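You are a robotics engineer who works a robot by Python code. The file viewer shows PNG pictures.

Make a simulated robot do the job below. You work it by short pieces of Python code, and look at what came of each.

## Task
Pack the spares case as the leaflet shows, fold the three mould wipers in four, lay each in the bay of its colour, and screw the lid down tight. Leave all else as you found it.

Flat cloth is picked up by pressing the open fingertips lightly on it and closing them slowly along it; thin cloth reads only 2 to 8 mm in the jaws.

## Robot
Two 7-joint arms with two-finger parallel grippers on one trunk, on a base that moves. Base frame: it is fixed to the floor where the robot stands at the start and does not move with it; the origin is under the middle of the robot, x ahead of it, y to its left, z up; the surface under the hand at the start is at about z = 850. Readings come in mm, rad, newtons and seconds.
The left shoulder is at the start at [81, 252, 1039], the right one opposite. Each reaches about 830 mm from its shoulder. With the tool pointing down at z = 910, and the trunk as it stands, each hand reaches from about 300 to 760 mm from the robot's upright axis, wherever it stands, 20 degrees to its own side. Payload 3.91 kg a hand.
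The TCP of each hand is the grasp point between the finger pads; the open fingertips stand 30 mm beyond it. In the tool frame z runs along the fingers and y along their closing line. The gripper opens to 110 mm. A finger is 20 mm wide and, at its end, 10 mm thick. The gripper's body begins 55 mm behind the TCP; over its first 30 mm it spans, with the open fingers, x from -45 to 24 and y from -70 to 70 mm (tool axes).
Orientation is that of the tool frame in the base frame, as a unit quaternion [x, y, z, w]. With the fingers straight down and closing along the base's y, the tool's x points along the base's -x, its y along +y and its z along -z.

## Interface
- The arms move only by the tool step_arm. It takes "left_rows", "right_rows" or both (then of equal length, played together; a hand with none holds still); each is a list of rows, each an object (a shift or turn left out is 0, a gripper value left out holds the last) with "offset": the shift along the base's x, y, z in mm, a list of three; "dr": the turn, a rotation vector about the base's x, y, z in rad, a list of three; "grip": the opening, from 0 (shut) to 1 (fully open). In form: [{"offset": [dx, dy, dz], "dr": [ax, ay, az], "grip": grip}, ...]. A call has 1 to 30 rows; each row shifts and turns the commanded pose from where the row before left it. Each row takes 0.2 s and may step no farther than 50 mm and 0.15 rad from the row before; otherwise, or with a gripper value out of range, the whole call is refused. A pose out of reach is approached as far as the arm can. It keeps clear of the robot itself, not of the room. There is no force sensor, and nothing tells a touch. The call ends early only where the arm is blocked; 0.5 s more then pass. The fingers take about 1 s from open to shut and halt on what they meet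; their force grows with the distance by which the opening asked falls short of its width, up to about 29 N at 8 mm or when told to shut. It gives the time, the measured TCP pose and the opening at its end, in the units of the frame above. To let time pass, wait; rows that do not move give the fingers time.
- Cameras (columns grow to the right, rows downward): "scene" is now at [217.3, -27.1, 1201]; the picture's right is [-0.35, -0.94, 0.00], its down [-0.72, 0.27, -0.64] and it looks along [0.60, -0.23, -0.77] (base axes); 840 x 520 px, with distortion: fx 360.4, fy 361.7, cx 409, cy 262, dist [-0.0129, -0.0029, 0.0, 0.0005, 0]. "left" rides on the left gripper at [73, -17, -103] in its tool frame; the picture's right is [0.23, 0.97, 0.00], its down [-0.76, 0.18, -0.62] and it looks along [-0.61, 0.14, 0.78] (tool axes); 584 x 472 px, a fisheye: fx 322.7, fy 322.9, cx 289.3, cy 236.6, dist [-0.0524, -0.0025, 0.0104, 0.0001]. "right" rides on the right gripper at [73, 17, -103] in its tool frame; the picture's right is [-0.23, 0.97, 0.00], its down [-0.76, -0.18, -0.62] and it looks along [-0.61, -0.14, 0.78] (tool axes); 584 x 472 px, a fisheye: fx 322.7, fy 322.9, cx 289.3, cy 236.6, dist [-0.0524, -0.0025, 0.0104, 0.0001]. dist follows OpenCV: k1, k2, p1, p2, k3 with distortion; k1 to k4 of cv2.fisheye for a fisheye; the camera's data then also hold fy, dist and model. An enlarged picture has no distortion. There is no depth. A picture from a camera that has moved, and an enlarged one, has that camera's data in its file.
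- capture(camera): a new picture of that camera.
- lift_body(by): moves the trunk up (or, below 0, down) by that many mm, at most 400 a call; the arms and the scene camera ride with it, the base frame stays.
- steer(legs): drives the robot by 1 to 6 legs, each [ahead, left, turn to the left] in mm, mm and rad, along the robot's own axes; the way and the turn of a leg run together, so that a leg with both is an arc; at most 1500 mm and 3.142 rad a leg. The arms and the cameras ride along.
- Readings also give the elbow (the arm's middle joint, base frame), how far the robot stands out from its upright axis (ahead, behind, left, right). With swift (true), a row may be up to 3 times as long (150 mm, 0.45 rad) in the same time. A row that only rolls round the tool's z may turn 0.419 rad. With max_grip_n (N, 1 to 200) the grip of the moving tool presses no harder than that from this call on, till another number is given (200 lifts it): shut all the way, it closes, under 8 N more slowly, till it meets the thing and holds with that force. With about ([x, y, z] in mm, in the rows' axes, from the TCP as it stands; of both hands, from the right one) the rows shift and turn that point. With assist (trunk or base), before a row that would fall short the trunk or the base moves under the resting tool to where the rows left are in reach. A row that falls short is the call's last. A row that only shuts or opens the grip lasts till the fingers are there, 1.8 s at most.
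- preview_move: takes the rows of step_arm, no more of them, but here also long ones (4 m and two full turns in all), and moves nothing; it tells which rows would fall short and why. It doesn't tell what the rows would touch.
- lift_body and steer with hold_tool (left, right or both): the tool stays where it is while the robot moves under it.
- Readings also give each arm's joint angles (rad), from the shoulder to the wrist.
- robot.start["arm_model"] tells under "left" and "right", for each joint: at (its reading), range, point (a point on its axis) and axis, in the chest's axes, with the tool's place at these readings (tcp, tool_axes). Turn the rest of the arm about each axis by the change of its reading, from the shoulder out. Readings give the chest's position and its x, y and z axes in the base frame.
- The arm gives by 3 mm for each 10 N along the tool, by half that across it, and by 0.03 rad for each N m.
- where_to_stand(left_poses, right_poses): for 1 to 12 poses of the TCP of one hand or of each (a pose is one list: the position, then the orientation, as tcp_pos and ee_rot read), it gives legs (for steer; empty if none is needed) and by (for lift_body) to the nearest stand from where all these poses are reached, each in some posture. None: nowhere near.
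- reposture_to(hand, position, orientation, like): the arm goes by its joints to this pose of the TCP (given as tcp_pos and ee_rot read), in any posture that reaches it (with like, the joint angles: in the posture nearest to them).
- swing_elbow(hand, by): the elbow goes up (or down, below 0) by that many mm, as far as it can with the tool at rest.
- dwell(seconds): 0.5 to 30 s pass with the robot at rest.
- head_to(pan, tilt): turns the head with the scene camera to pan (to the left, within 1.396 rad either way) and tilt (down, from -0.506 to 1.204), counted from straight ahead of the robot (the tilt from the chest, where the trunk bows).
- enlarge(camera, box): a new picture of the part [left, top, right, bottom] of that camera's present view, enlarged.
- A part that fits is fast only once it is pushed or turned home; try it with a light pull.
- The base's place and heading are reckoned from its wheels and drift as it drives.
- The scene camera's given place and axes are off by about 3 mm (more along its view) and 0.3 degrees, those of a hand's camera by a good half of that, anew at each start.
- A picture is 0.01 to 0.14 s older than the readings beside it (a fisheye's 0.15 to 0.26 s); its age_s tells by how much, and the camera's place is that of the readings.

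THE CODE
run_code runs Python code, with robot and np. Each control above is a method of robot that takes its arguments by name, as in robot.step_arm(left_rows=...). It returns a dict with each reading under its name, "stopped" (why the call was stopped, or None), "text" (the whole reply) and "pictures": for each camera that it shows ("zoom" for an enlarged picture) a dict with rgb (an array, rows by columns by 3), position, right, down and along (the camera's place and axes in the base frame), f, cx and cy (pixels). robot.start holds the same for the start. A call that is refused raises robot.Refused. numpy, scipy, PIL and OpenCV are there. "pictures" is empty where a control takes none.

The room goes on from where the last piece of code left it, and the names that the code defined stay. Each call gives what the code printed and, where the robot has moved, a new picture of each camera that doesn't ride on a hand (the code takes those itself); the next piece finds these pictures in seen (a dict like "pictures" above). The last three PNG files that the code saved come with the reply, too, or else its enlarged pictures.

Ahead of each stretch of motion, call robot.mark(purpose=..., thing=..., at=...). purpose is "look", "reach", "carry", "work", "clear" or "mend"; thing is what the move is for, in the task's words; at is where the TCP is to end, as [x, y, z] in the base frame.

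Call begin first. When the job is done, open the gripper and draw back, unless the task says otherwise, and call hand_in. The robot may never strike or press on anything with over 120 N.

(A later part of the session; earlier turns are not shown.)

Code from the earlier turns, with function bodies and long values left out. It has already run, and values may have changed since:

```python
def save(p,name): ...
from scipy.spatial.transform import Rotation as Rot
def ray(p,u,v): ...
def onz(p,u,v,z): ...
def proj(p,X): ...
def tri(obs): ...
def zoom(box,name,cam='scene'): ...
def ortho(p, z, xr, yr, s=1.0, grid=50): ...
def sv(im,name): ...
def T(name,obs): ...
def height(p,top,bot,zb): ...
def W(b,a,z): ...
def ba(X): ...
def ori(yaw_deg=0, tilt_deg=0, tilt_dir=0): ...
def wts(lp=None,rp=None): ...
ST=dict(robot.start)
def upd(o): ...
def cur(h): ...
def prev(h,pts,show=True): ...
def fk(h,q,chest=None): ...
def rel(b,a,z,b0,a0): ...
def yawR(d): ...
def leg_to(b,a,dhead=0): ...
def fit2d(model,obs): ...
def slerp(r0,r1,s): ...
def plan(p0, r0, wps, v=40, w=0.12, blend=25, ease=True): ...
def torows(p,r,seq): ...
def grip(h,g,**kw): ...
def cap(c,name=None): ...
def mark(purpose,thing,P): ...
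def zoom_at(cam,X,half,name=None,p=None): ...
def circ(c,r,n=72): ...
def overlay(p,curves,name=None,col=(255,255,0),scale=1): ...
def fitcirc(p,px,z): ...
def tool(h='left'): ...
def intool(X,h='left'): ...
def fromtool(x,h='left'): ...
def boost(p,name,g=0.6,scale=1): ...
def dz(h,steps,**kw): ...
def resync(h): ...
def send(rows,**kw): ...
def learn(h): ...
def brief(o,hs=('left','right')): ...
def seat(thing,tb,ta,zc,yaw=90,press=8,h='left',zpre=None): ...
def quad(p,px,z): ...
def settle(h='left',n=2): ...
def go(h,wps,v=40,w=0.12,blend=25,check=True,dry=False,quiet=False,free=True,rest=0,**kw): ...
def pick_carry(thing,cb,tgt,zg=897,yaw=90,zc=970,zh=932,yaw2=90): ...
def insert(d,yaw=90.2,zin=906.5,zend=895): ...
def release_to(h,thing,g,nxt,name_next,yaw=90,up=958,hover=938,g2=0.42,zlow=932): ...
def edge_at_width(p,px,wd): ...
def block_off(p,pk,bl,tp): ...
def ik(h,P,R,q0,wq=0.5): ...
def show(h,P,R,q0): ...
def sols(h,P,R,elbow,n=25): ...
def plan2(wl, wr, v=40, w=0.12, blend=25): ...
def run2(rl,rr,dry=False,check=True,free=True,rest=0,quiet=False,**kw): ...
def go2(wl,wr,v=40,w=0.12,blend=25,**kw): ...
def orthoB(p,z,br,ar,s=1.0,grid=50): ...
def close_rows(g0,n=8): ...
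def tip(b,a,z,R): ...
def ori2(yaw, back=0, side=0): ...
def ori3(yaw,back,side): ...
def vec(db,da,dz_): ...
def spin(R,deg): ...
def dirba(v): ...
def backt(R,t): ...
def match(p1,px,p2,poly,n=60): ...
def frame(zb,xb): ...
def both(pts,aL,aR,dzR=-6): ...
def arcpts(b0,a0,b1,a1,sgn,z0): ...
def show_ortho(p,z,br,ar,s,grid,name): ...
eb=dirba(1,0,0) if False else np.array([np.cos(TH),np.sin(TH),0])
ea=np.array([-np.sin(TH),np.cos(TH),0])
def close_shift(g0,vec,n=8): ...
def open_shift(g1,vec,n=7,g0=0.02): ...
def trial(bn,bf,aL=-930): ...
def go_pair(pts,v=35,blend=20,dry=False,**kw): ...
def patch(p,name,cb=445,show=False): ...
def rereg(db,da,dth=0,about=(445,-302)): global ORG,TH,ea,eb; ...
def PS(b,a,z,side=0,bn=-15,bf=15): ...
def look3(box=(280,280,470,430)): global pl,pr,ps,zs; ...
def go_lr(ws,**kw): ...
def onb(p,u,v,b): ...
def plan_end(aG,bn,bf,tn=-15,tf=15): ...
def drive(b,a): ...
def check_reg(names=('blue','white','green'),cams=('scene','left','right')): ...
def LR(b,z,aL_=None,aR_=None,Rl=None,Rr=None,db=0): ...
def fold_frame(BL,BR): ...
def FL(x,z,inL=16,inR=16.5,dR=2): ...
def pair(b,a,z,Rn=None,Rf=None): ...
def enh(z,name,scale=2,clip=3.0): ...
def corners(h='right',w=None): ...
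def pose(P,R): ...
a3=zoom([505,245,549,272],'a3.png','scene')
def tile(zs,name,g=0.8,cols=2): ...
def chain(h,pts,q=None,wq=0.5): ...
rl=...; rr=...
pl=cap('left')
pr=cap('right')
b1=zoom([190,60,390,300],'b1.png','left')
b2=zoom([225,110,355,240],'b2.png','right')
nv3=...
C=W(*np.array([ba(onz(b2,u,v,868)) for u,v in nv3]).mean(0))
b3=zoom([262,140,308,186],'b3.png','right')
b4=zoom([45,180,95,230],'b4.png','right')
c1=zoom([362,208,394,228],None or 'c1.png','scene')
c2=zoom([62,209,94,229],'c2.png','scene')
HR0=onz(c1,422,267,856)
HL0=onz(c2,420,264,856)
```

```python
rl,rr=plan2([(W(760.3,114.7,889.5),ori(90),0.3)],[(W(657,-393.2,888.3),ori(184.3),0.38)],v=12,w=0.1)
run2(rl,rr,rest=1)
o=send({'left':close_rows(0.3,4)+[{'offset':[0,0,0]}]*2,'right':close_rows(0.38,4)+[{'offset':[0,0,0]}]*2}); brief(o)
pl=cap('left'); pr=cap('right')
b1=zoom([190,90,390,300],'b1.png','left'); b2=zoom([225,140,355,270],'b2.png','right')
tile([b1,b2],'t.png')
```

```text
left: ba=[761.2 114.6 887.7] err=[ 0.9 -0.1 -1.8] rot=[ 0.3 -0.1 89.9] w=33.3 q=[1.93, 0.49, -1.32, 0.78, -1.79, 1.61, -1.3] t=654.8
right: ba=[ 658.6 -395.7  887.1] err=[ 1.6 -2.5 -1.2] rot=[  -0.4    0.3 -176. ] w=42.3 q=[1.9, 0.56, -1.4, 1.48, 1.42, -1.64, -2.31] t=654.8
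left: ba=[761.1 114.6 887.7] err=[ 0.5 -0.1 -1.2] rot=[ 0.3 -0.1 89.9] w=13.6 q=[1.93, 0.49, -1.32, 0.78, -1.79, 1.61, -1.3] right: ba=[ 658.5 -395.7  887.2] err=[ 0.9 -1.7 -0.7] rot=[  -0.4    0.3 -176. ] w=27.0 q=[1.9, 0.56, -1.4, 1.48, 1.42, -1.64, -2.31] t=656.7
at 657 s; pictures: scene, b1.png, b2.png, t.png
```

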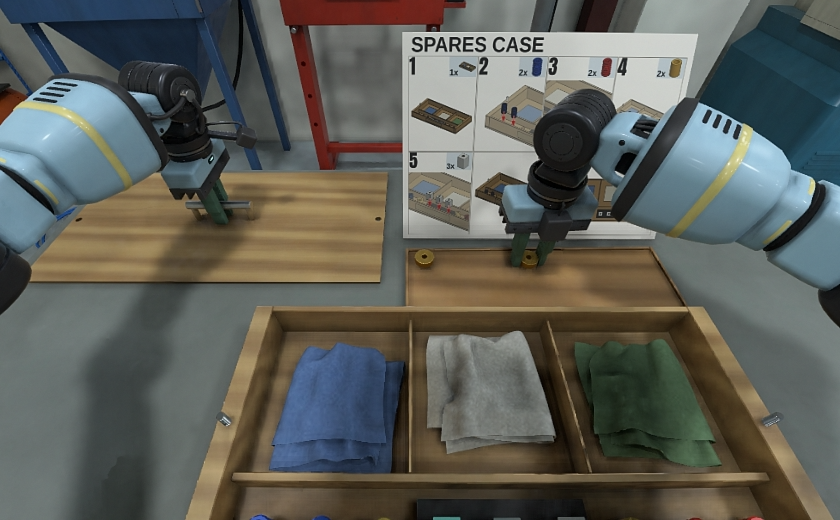

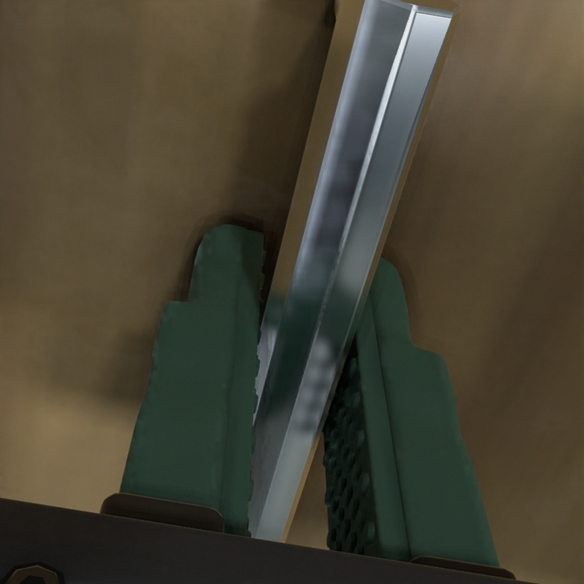

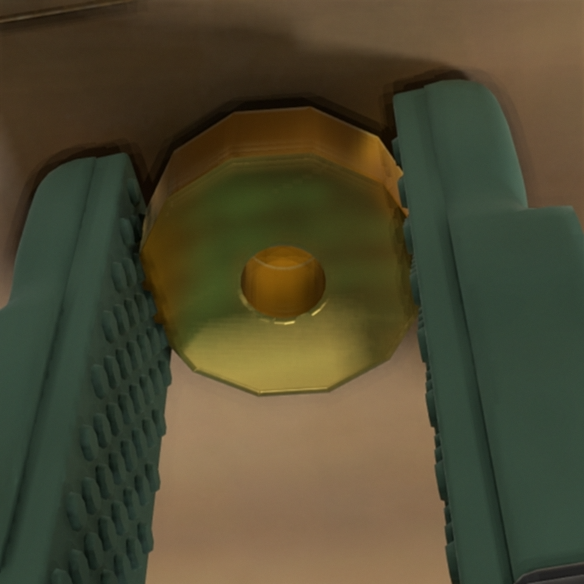

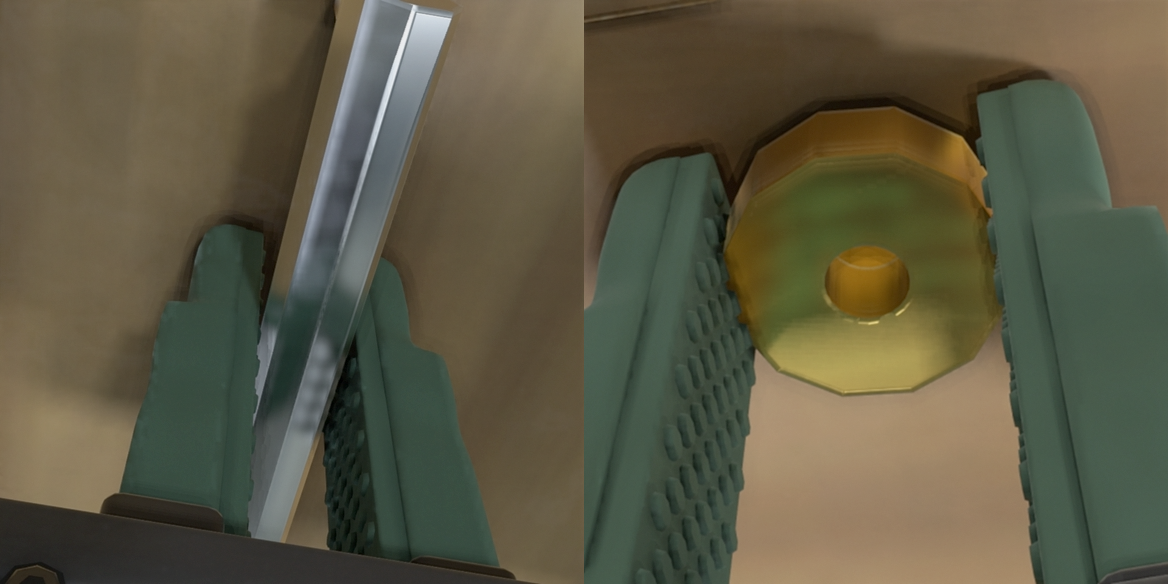

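```python
REFL=dict(p=pl,z=zoom([170,20,420,300],'refl.png','left'),pose=cur('left'))
b2=zoom([255,160,325,240],'b2.png','right'); boost(b2,'b2.png',0.6,2)
c1=zoom([362,208,394,228],'c1.png','scene'); c2=zoom([62,209,94,229],'c2.png','scene'); tile([c1,c2],'t.png')
```

```text
at 657 s; pictures: c1.png, c2.png, t.png
```

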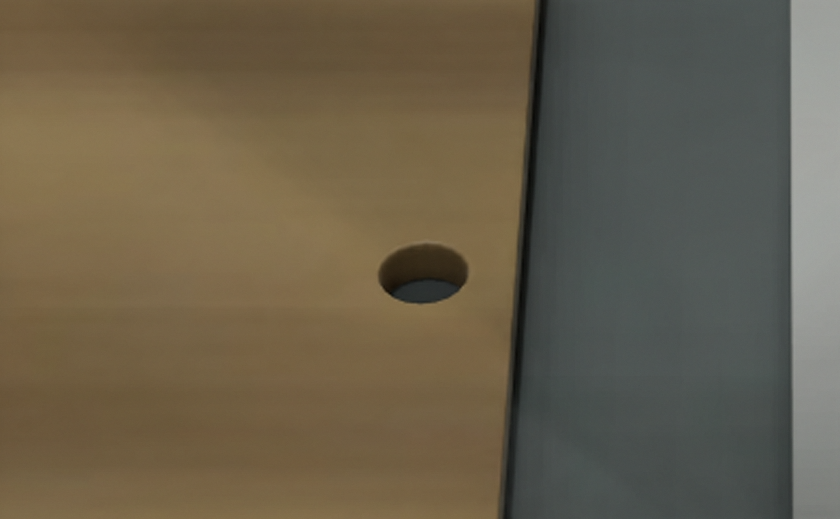

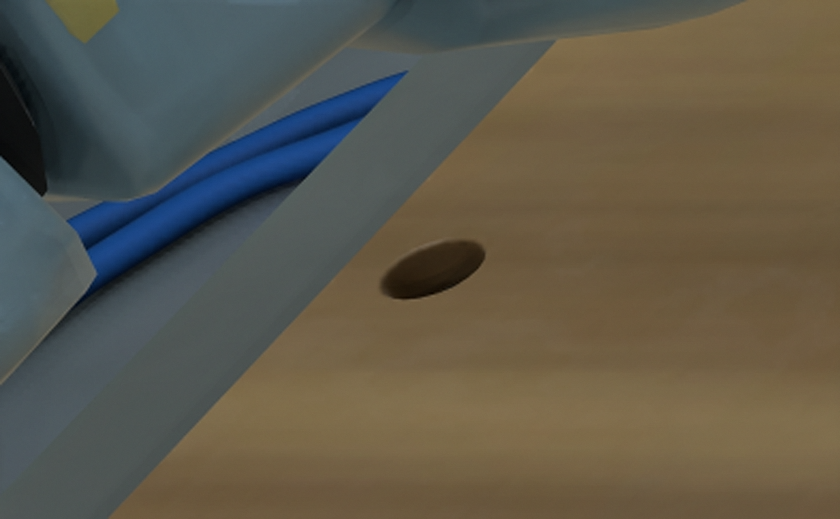

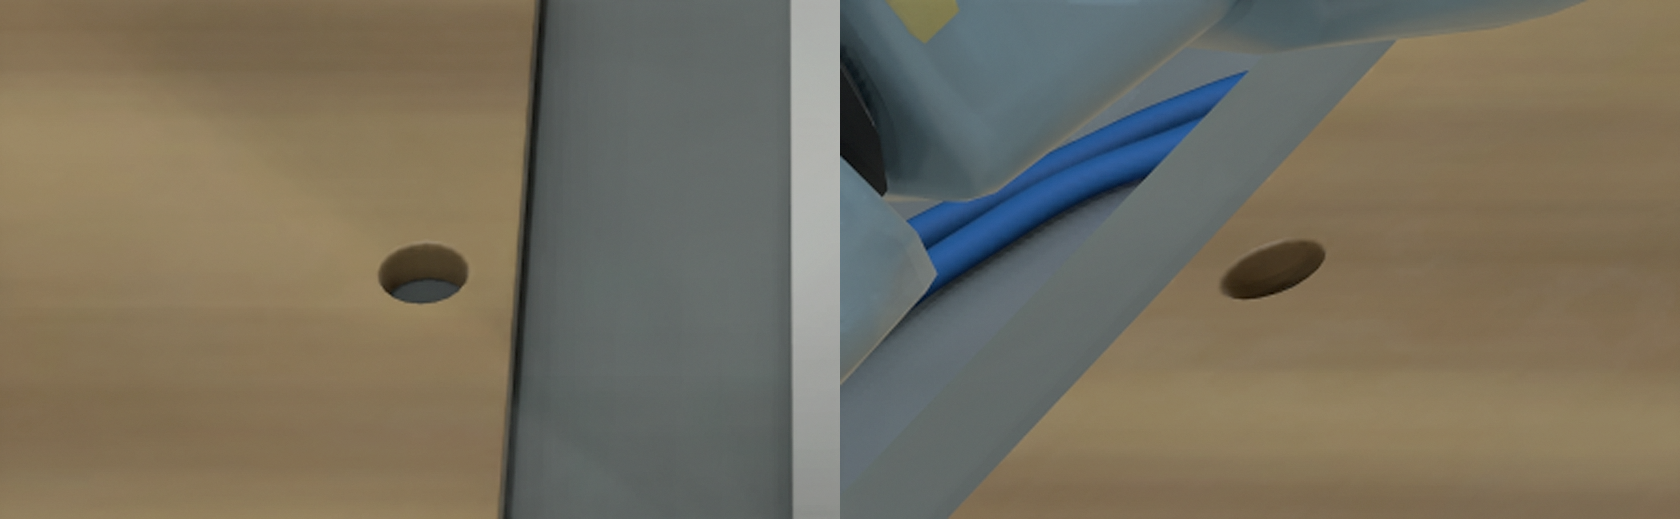

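View /tmp/b2.png

```text
The path /tmp/b2.png does not exist. Please provide a valid path.
```

```python
HR0=onz(c1,423,273,856); HL0=onz(c2,433,269,856); print('holes scene',ba(HR0),ba(HL0))
boost(b2,'b2.png',0.6,2)
```

```text
holes scene [ 755.1 -159.   856. ] [753.9 371.9 856. ]
at 657 s; pictures: b2.png
```

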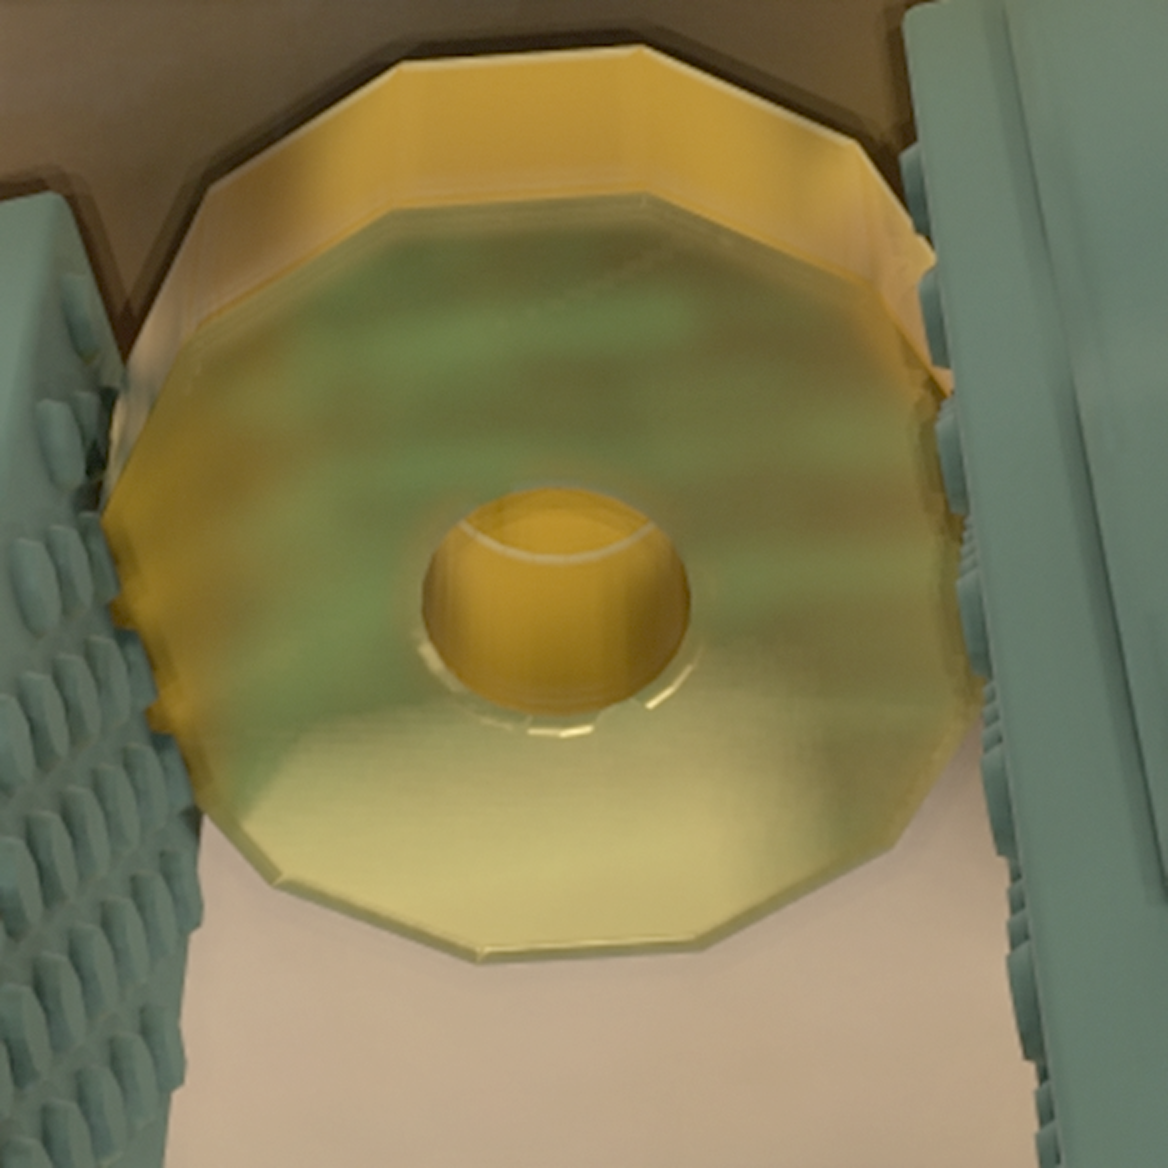

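```python
from scipy.optimize import least_squares
def fitnut(z,top,bot,h,s=2,level=False):
    P,Rr=cur(h)
    def model(x):
        Rn=Rot.from_rotvec([x[3],x[4],0]) if not level else Rot.identity()
        out=[]
        for d,dz in ((top,0),(bot,10)):
            for k_,uv in d.items():
                an=x[5]+np.radians(30*k_); out.append((P+Rr.apply(x[:3]+Rn.apply([15*np.cos(an),15*np.sin(an),dz])),np.array(uv)/s))
        return out
    def f(x): return np.concatenate([proj(z,X)[0]-uv for X,uv in model(x)]+[1e-3*x[3:5]])
    best=min((least_squares(f,np.array([0,0,18,0,0,a0])) for a0 in (-0.5,0,0.5)),key=lambda r:r.cost)
    x=best.x; print('top centre in tool',np.round(x[:3],2).tolist(),'tilt deg',np.round(np.degrees(x[3:5]),2).tolist(),'angle',round(np.degrees(x[5]),1),'rms',round(np.sqrt(np.mean(best.fun**2)),2)); return x
top={0:(392,212),1:(648,197),2:(868,285),5:(893,847),6:(703,950),7:(478,963),8:(277,885),10:(100,530),11:(195,330)}
bot={0:(400,66),1:(642,48),2:(855,142),11:(210,188)}
xr=fitnut(b2,top,bot,'right'); xr0=fitnut(b2,top,bot,'right',level=True)
P,Rr=cur('right'); print(ba(P+Rr.apply(xr0[:3])))
```

```text
top centre in tool [-1.81, -1.39, 16.79] tilt deg [0.07, 0.03] angle -6.4 rms 1.19
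top centre in tool [-1.81, -1.39, 16.8] tilt deg [0.0, 0.0] angle -6.4 rms 1.19
[ 656.5 -394.4  870.4]
at 657 s; pictures: none, as the robot has not moved
```

```python
NUTR=xr0[:3].copy()
resync('left'); resync('right')
PL,RL=cur('left'); PR,RR=cur('right')
mark('carry','lid',W(399,-302,968))
rl,rr=plan2([(PL+[0,0,22],RL,None),(PL+[0,0,32]-eb*45,RL,None)],[(PR+[0,0,24],RR,None),(PR+[0,0,45]-eb*40,RR,None)],v=12,w=0.1,blend=12)
print(len(rl)); run2(rl,rr,rest=1,free=False)
pl=cap('left'); z=zoom([170,20,420,300],'z.png','left'); tile([REFL['z'],z],'t.png')
```

```text
7
left: ba=[715.  113.3 921.7] err=[-1.1 -1.3  2. ] rot=[ 0.3 -0.1 89.9] w=13.6 q=[1.94, 0.67, -1.3, 1.16, -1.75, 1.7, -1.11] t=659.0
right: ba=[ 617.2 -394.4  931.9] err=[-1.3  1.3 -0.3] rot=[  -0.4    0.3 -176. ] w=27.0 q=[1.97, 0.64, -1.37, 1.68, 1.5, -1.71, -2.18] t=659.0
at 659 s; pictures: scene, z.png, t.png
```

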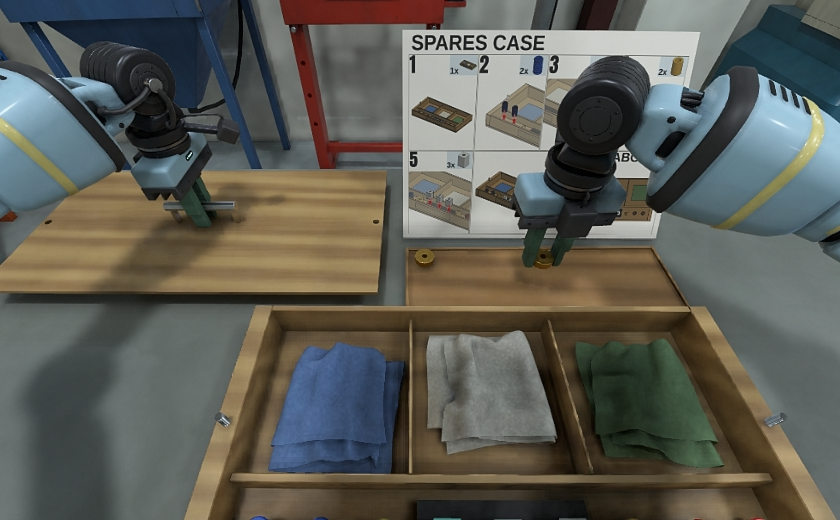

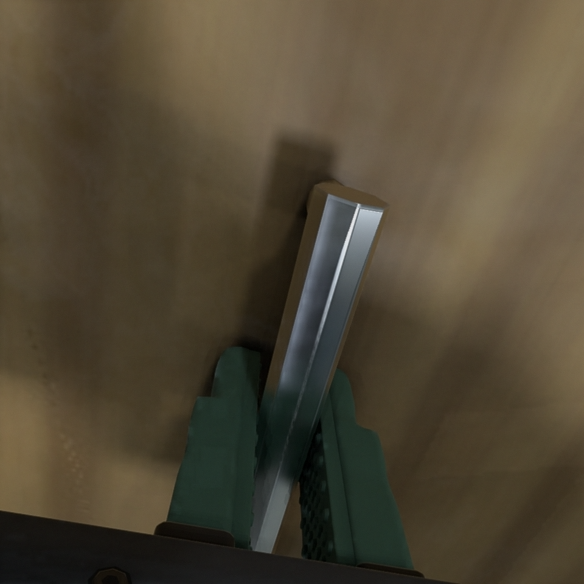

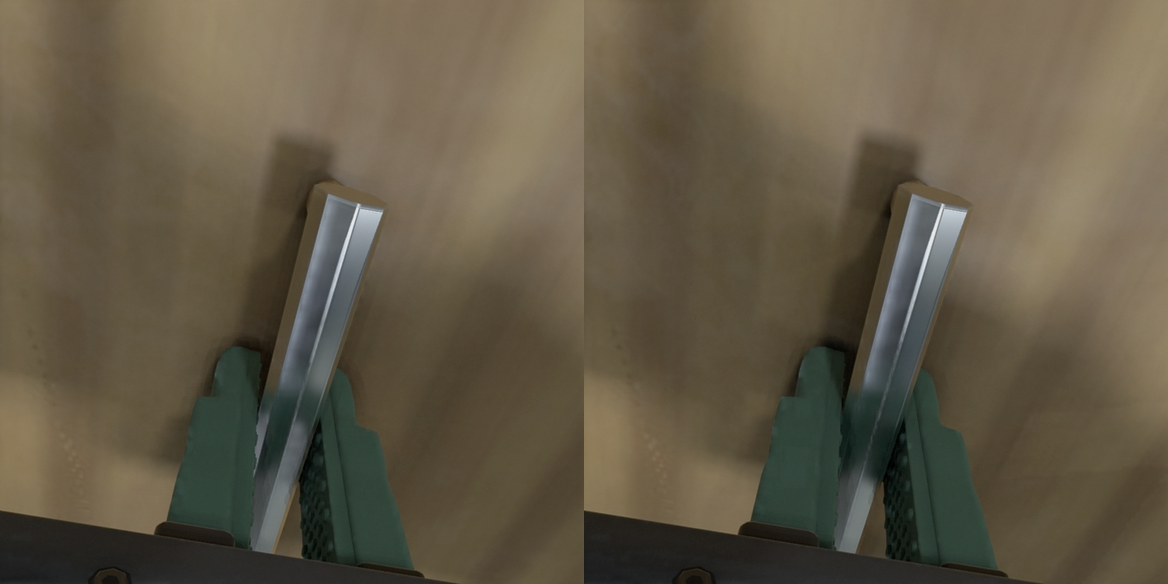

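```python
o=upd(robot.lift_body(by=75)); resync('left'); resync('right'); brief(o); print(o['stopped'],ba(np.array(ST['chest position'])))
a1=cap('scene')
s1=zoom_at('scene',W(400,-32,918),12,'s1.png',a1); s2=zoom_at('scene',W(399,-572,918),12,'s2.png',a1)
tile([s1,s2],'t.png')
rl,rr=plan2([(W(480,70,992),RL,None),(W(399.5,-302,975),RL,None)],[(W(500,-540,1010),ori(205),None),(W(372,-615,1000),ori(218),None)],v=30,w=0.12,blend=90)
print(len(rl)); run2(rl,rr,dry=True)
```

```text
left: ba=[715.1 114.8 994.9] err=[0. 0. 0.] rot=[ 0.1 -0.2 90. ] w=13.6 q=[1.8, 0.6, -1.31, 1.01, -1.77, 1.67, -1.18] right: ba=[ 617.7 -393.8 1006.7] err=[0. 0. 0.] rot=[  -0.2   -0.2 -176. ] w=27.0 q=[1.62, 0.54, -1.09, 1.59, 1.3, -1.88, -2.27] t=660.5
None [ 111.9 -213.1 1196.8]
22
22 rows; PREVIEW: right hand would fall short: row 21, 22 (row 21: joint 7 at its end (1 is at the shoulder); short by 6.0 mm and 0.017 rad; another posture of the arm reaches the last pose; with assist the robot looks for a place from which the rows are in reach)
at 661 s; pictures: scene, s1.png, s2.png, t.png
```

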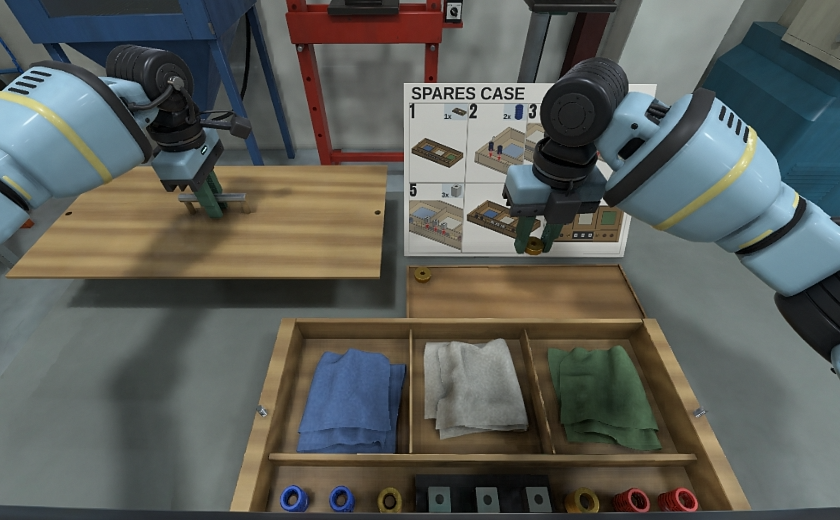

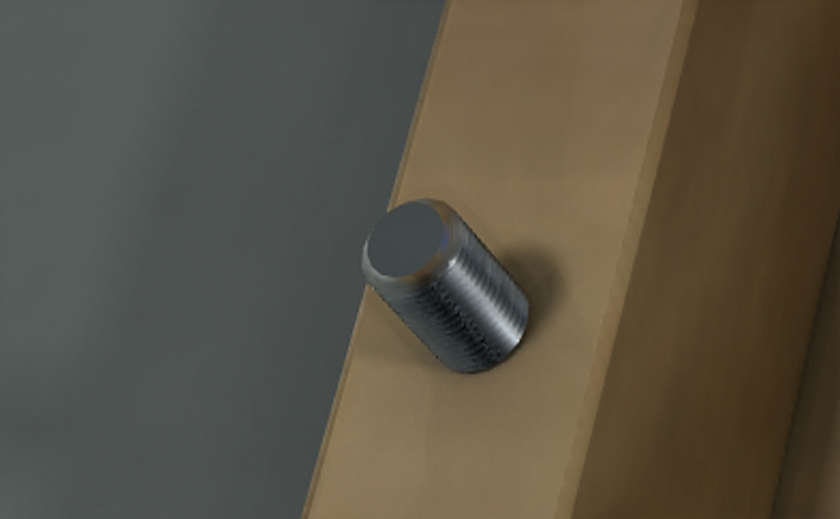

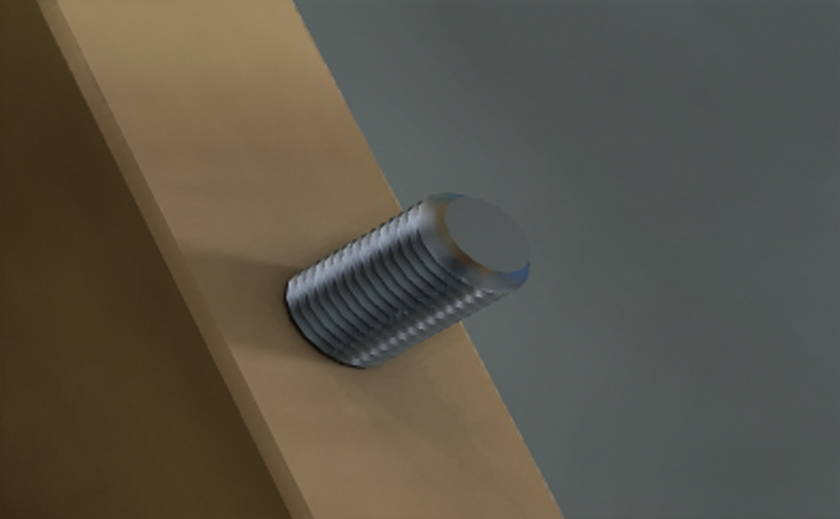

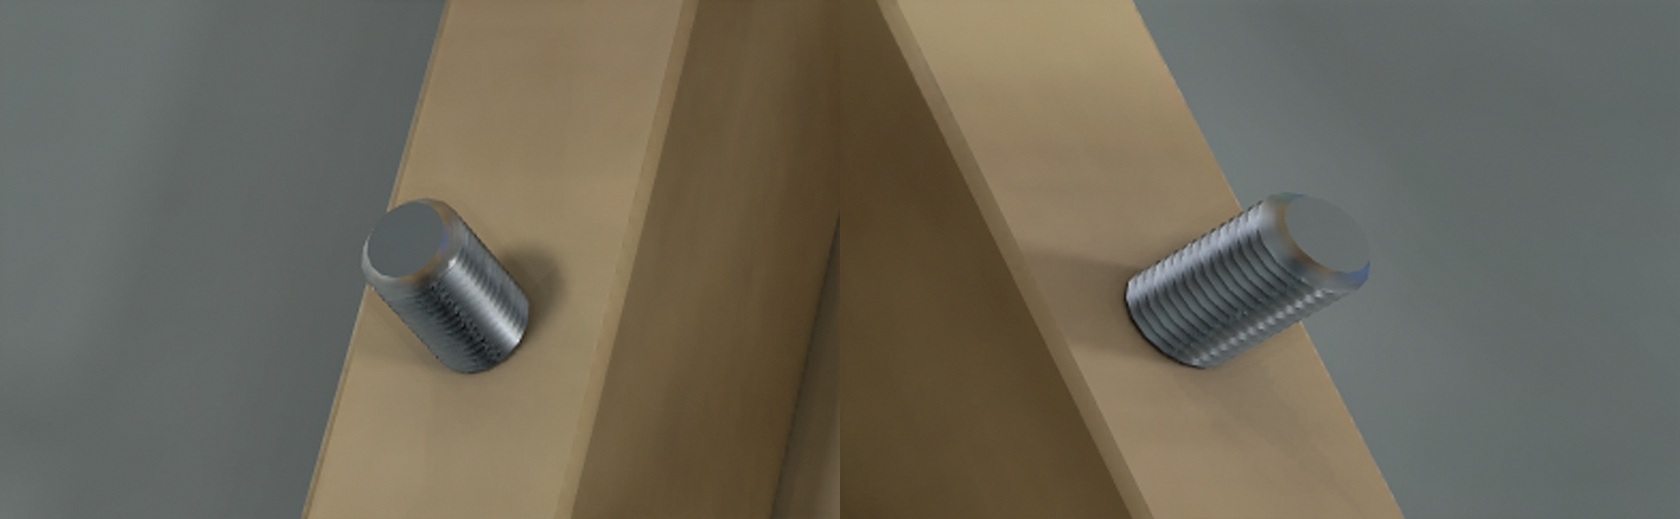

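```python
SLs=onz(s1,407,239,925); SRs=onz(s2,487,234,925); print(ba(SLs),ba(SRs))
REFS=dict(full=a1,s1=s1,s2=s2,nut=zoom_at('scene',W(657,-237,865),14,'n.png',a1))
rl,rr=plan2([(W(480,70,992),RL,None),(W(399.5,-280,978),RL,None)],[(W(500,-540,1010),ori(202),None),(W(372,-615,998),ori(211),None)],v=30,w=0.12,blend=90)
run2(rl,rr,rest=2)
ps=cap('scene'); pr=cap('right'); pl=cap('left'); tile([pl,pr],'t.png')
```

```text
[399.7 -32.4 925. ] [ 398.7 -572.2  925. ]
left: ba=[ 401.4 -280.8  981. ] err=[ 1.9 -0.8  3. ] rot=[ 0.1  0.3 89.9] w=13.6 q=[1.74, 0.03, -1.47, 1.91, -1.72, 1.73, 0.29] t=665.3
right: ba=[ 370.5 -615.8  999.2] err=[-1.5 -0.8  1.2] rot=[  -0.3    0.4 -148.7] w=27.0 q=[1.47, 1.7, -1.13, 2.42, 1.6, -1.51, -2.95] t=665.3
at 665 s; pictures: scene, n.png, t.png
```

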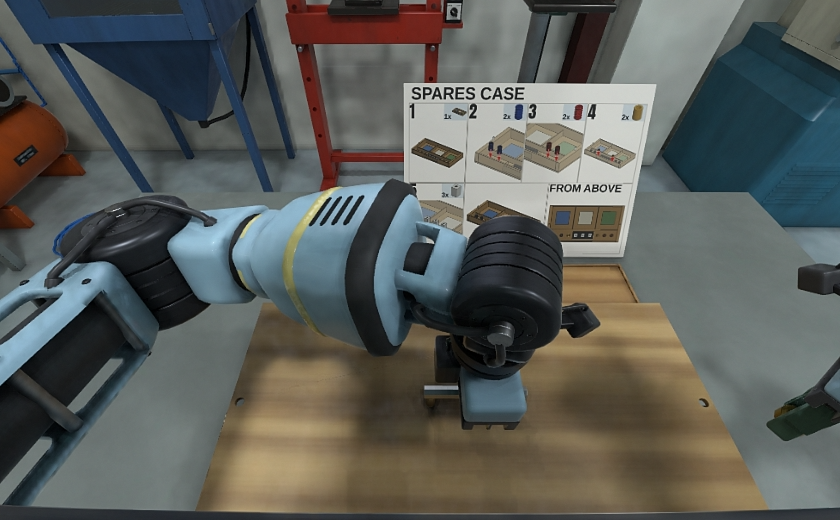

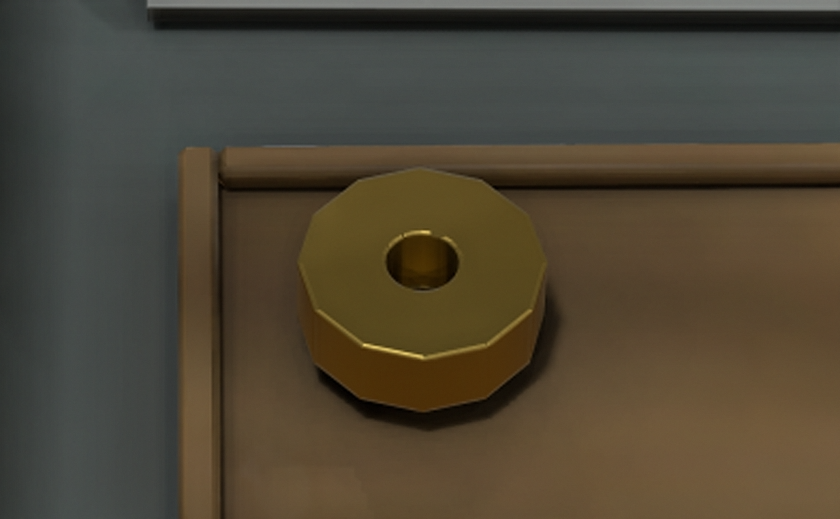

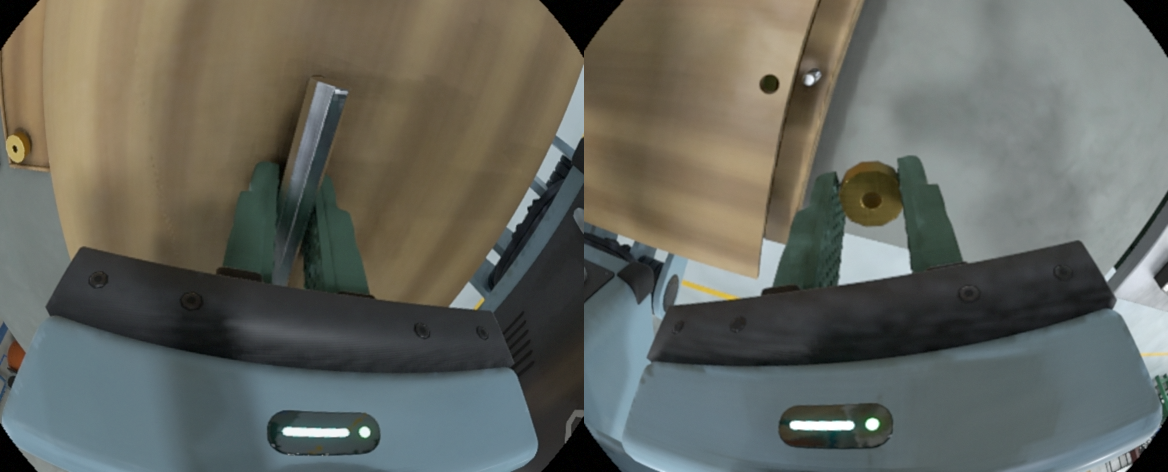

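```python
h1=zoom([220,390,260,415],'h1.png','scene'); h2=zoom([684,390,724,415],'h2.png','scene'); h3=zoom([165,45,245,115],'h3.png','right'); z=zoom([170,20,420,300],'z.png','left')
print(tile([h1,h2,h3,z],'t.png'), h3['rgb'].shape); print(ba(ps['position']),ba(a1['position']),ba(pr['position']))
```

```text
(584, 840) (584, 584, 3)
[ 246.5 -213.5 1364.9] [ 247.1 -213.2 1365.1] [ 441.2 -592.2 1101.4]
at 665 s; pictures: h3.png, z.png, t.png
```

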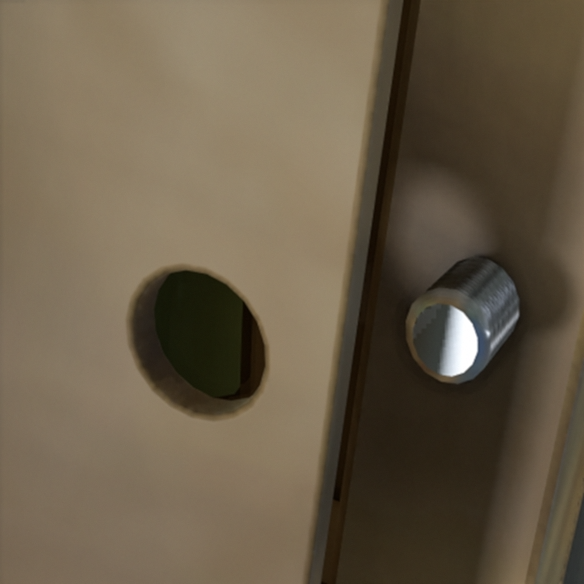

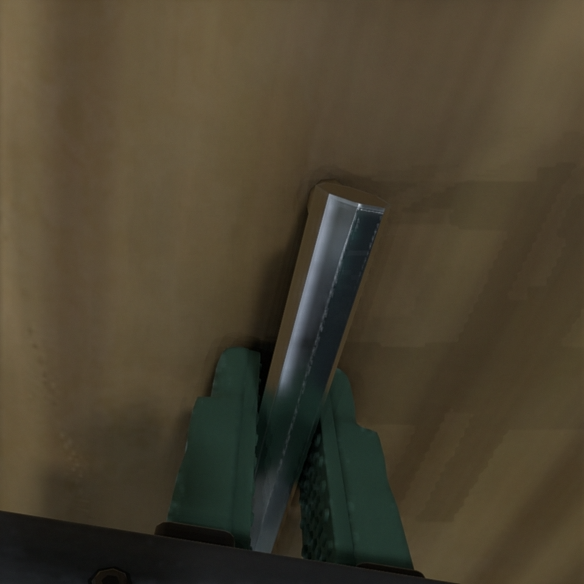

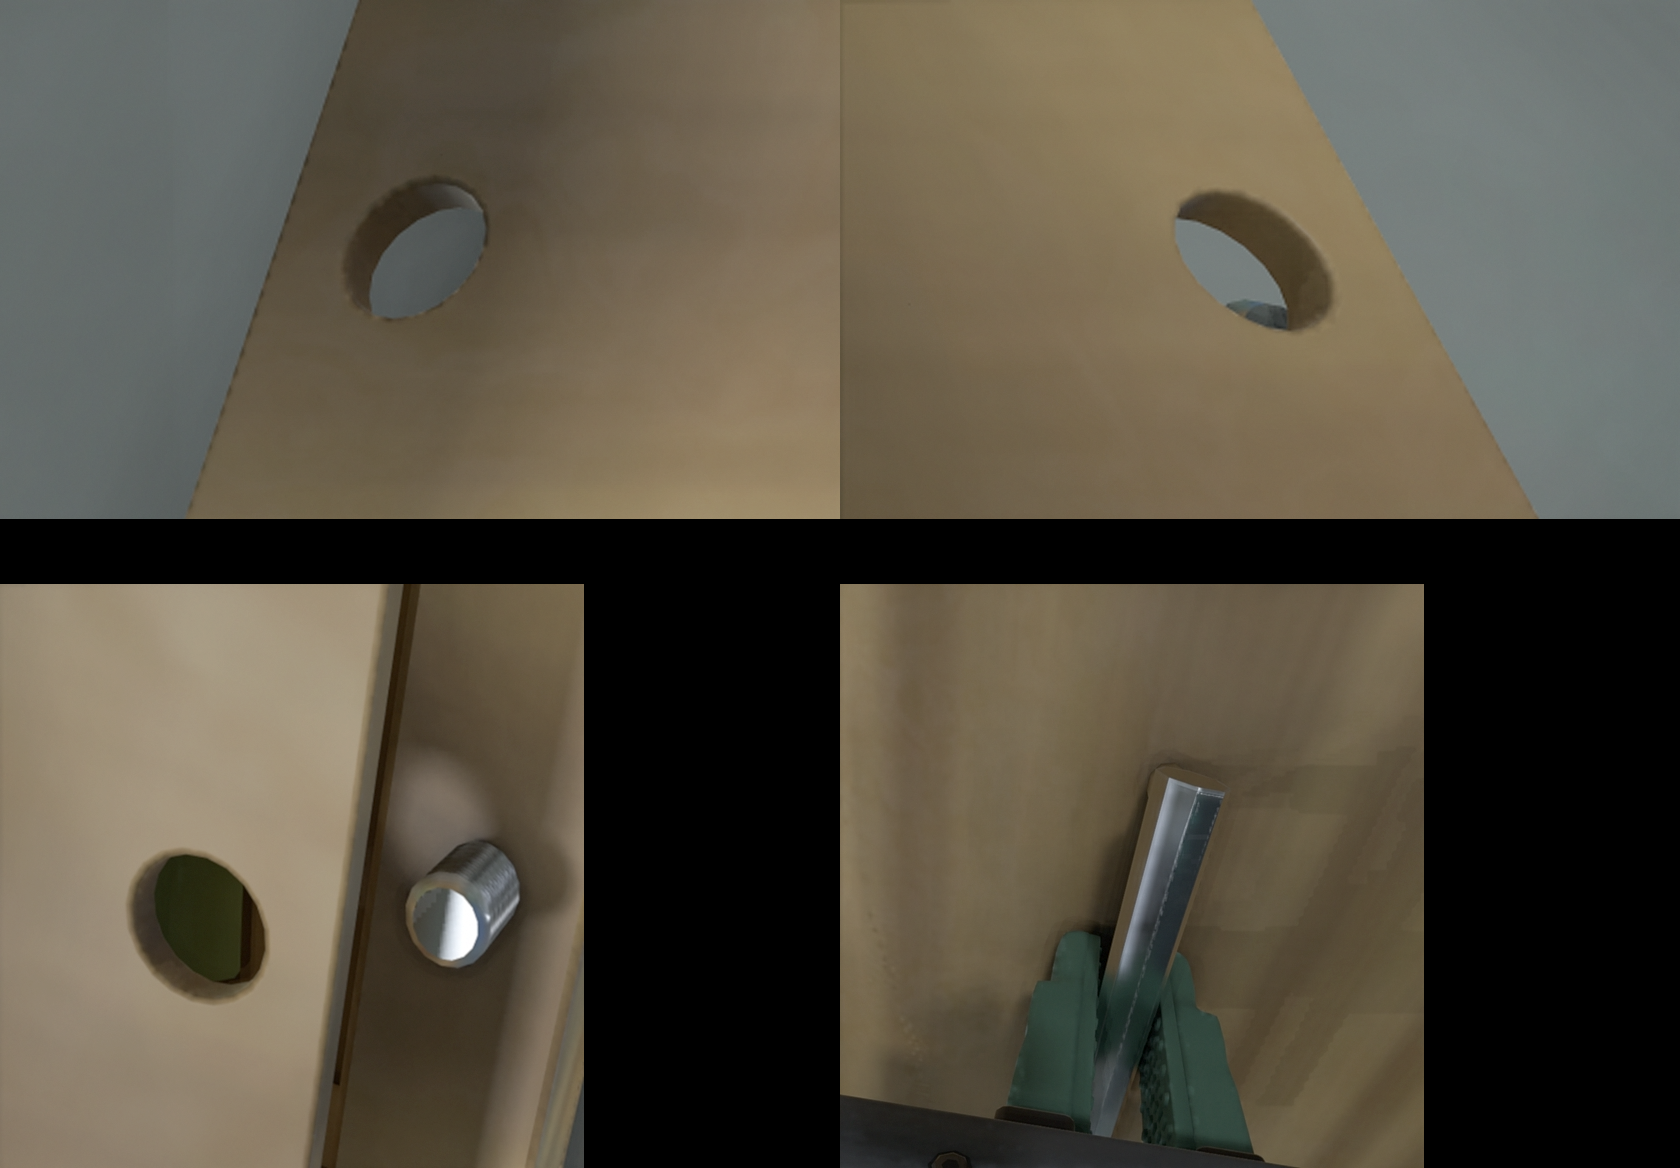

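```python
P,Rr=cur('left')
# lid plane from the grasp: top face was z=856 when TCP was at REFL pose
P0,R0_=REFL['pose']
def lidpt(X0): return P+(Rr*R0_.inv()).apply(X0-P0)
hl_pred=lidpt(W(761,114.7+270,856)); hr_pred=lidpt(W(761,114.7-270,856)); print('pred',ba(hl_pred),ba(hr_pred))
for zz in (947,949,951):
    A,B=onz(h1,416,249,zz),onz(h2,414,261,zz); print(zz,ba(A),ba(B),np.linalg.norm(A-B),'rightcam',ba(onz(h3,198,342,zz)))
print('studs',ba(SLs),ba(SRs),np.linalg.norm(SLs-SRs),'rightcam',ba(onz(h3,445,340,925)))
HRt=T('hole R',[(h2,414,261),(h3,198,342)]); SRt=T('stud R',[(s2,487,234),(h3,445,340)])
print(ba(HRt)-ba(SRt))
print('hole dia',2*fitcirc(h3,[(127,320),(150,272),(185,264),(235,285),(262,330),(268,365),(250,408),(215,420),(170,403),(138,365)],949)[1], 'stud', 2*fitcirc(h3,[(406,325),(415,298),(443,288),(478,308),(490,345),(475,375),(450,383),(420,365)],924)[1])
```

```text
pred [401.2 -10.9 947.8] [ 401.3 -550.9  950.8]
947 [398.2 -17.3 947. ] [ 397.2 -555.1  947. ] 537.7691128144567 rightcam [ 398.5 -551.3  947. ]
949 [397.5 -18.3 949. ] [ 396.5 -553.5  949. ] 535.195439147003 rightcam [ 399.  -551.9  949. ]
951 [396.8 -19.2 951. ] [ 395.8 -551.8  951. ] 532.6217654795493 rightcam [ 399.6 -552.4  951. ]
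studs [399.7 -32.4 925. ] [ 398.7 -572.2  925. ] 539.7749777568004 rightcam [ 399.7 -567.3  925. ]
hole R [ 476.2 -506.   949. ] ba [ 397.7 -552.6  949. ] [1.5, 1.5]
stud R [ 479.8 -521.7  928.1] ba [ 399.  -568.6  928.1] [1.7, 1.7]
[-1.3 16.  20.9]
hole dia 11.12354227607369 stud 7.834135404417626
at 665 s; pictures: none, as the robot has not moved
```

```python
def rel(h,db,da,dz,dyaw=0,n=3,rest=2,dside=0,dback=0):
    d=eb*db+ea*da+np.array([0,0,dz]); w=np.array([0,0,np.radians(dyaw)])+eb*np.radians(dside)+ea*np.radians(dback)
    rows=[{'offset':[float(x) for x in d/n],'dr':[float(x) for x in w/n]}]*n+[{'offset':[0,0,0]}]*rest
    o=send({h:rows}); brief(o,(h,)); return o
mark('carry','lid',cur('left')[0]+eb*1.2-ea*15.8-[0,0,37])
rel('left',1.2,-15.8,-11.5)
def holes():
    global ps,pr,h1,h2,h3
    ps=cap('scene'); pr=cap('right')
    h1=zoom([240,394,280,419],'h1.png','scene'); h2=zoom([686,394,726,419],'h2.png','scene'); h3=zoom([195,52,250,107],'h3.png','right')
    tile([h1,h2,h3],'t.png')
holes()
```

```text
left: ba=[ 401.1 -298.6  967.9] err=[-0.6 -2.4 -0.1] rot=[ 0.1  0.3 89.9] w=13.6 q=[1.72, -0.01, -1.49, 1.85, -1.75, 1.71, 0.27] t=666.3
at 666 s; pictures: scene, h2.png, h3.png, t.png
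```

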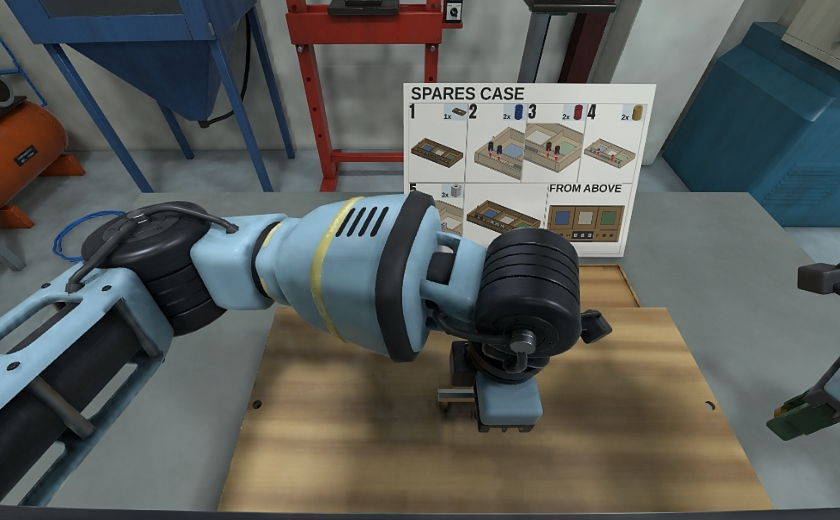

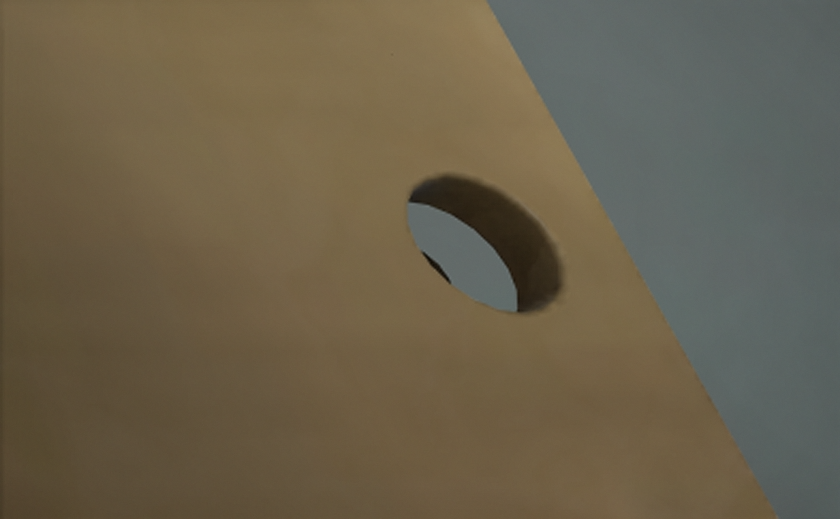

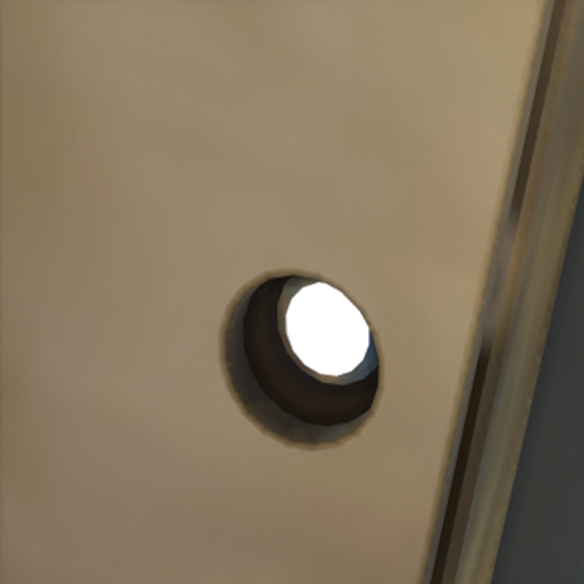

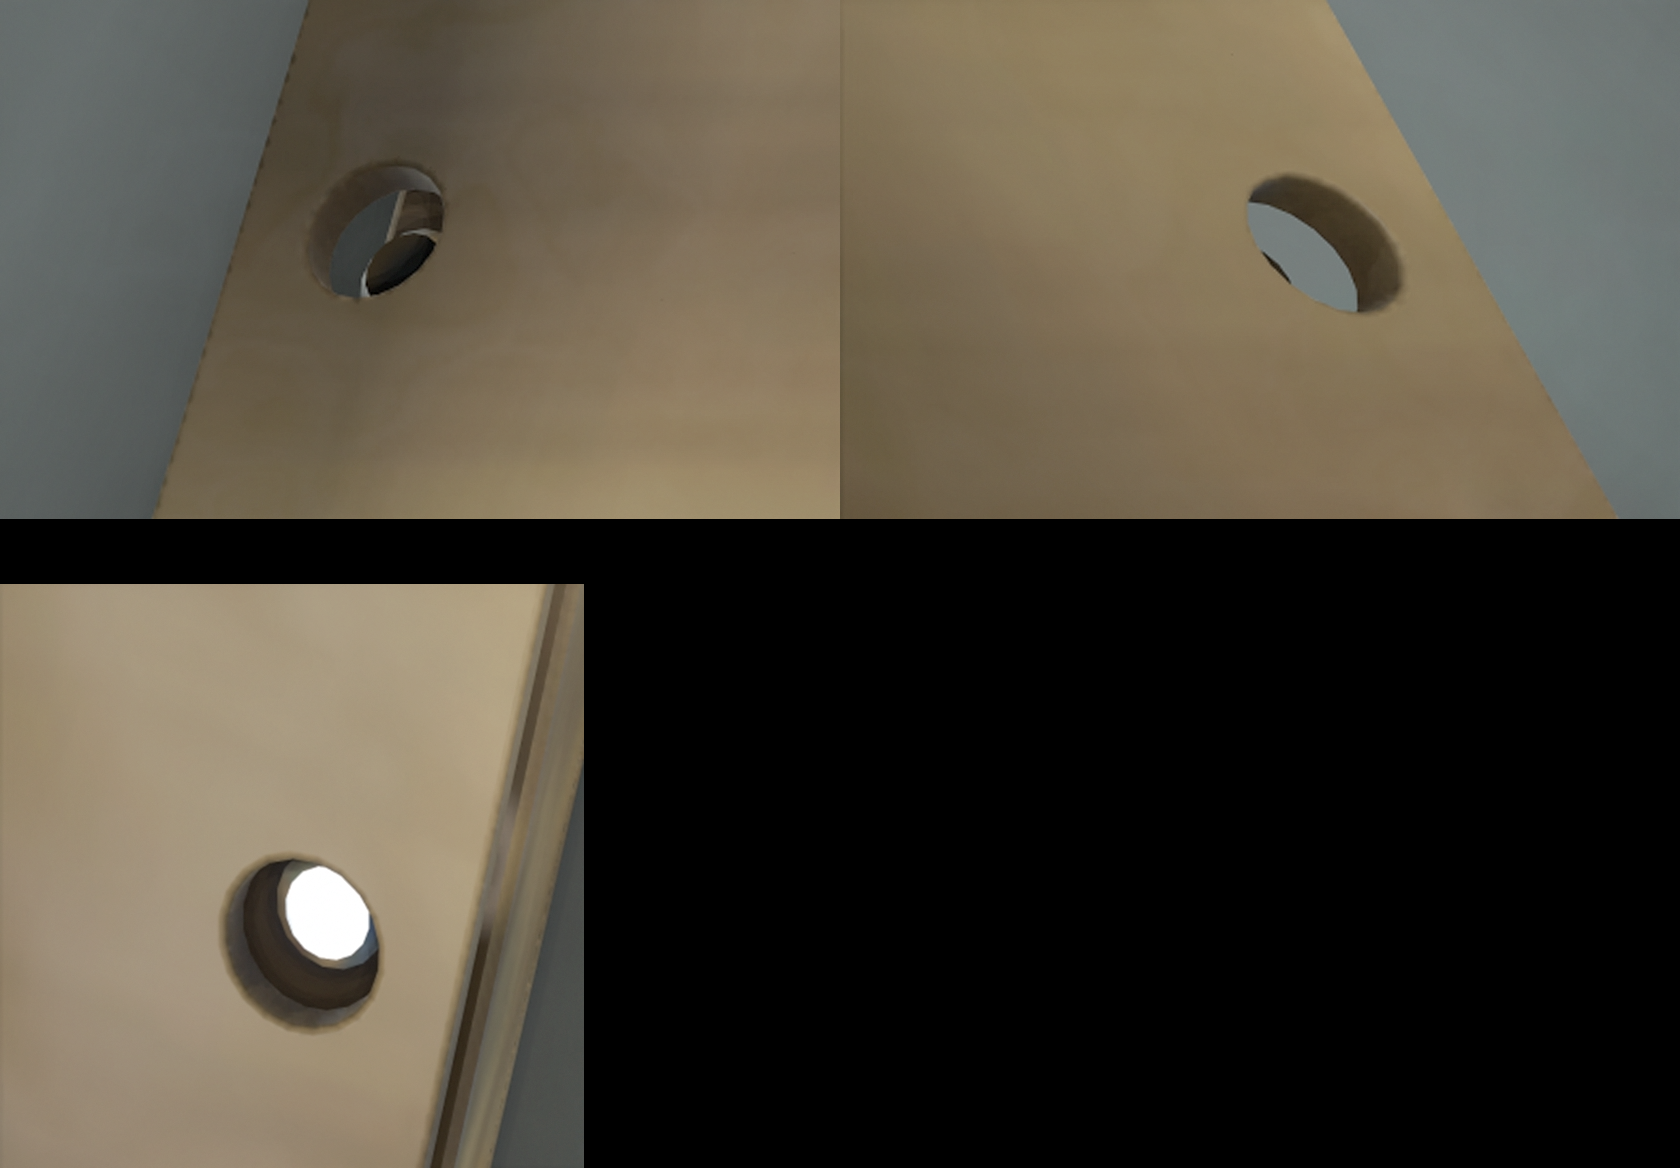

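```python
zl=937.3; zs_=928.3
print('R', ba(onz(h3,327,329,zs_))-ba(onz(h3,301,358,zl)))
c,r=fitcirc(h1,[(367,295),(369,270),(385,246),(410,233),(434,237)],zs_); print(r)
print('L', ba(c)-ba(onz(h1,376,230,zl)), ba(onz(s1,407,239,zs_))-ba(onz(h1,376,230,zl)))
print('R scene', ba(onz(s2,487,234,zs_))-ba(onz(h2,485,245,zl)), np.linalg.norm(onz(h2,485,245,zl)-onz(h1,376,230,zl)))
```

```text
R [ 0.2 -0.1 -9. ]
3.187638246627459
L [-0.2  0.3 -9. ] [-0.   0.6 -9. ]
R scene [ 0.5 -0.3 -9. ] 534.8737060682805
at 666 s; pictures: none, as the robot has not moved
```

```python
rel('left',0.1,0.1,-11,n=4,rest=1)
holes()
```

```text
left: ba=[ 401.9 -297.   957.7] err=[ 0.2 -0.9  0.7] rot=[ 0.2  0.1 89.9] w=13.6 q=[1.71, -0.01, -1.51, 1.85, -1.77, 1.69, 0.26] t=667.4
at 667 s; pictures: scene, h2.png, h3.png, t.png
```

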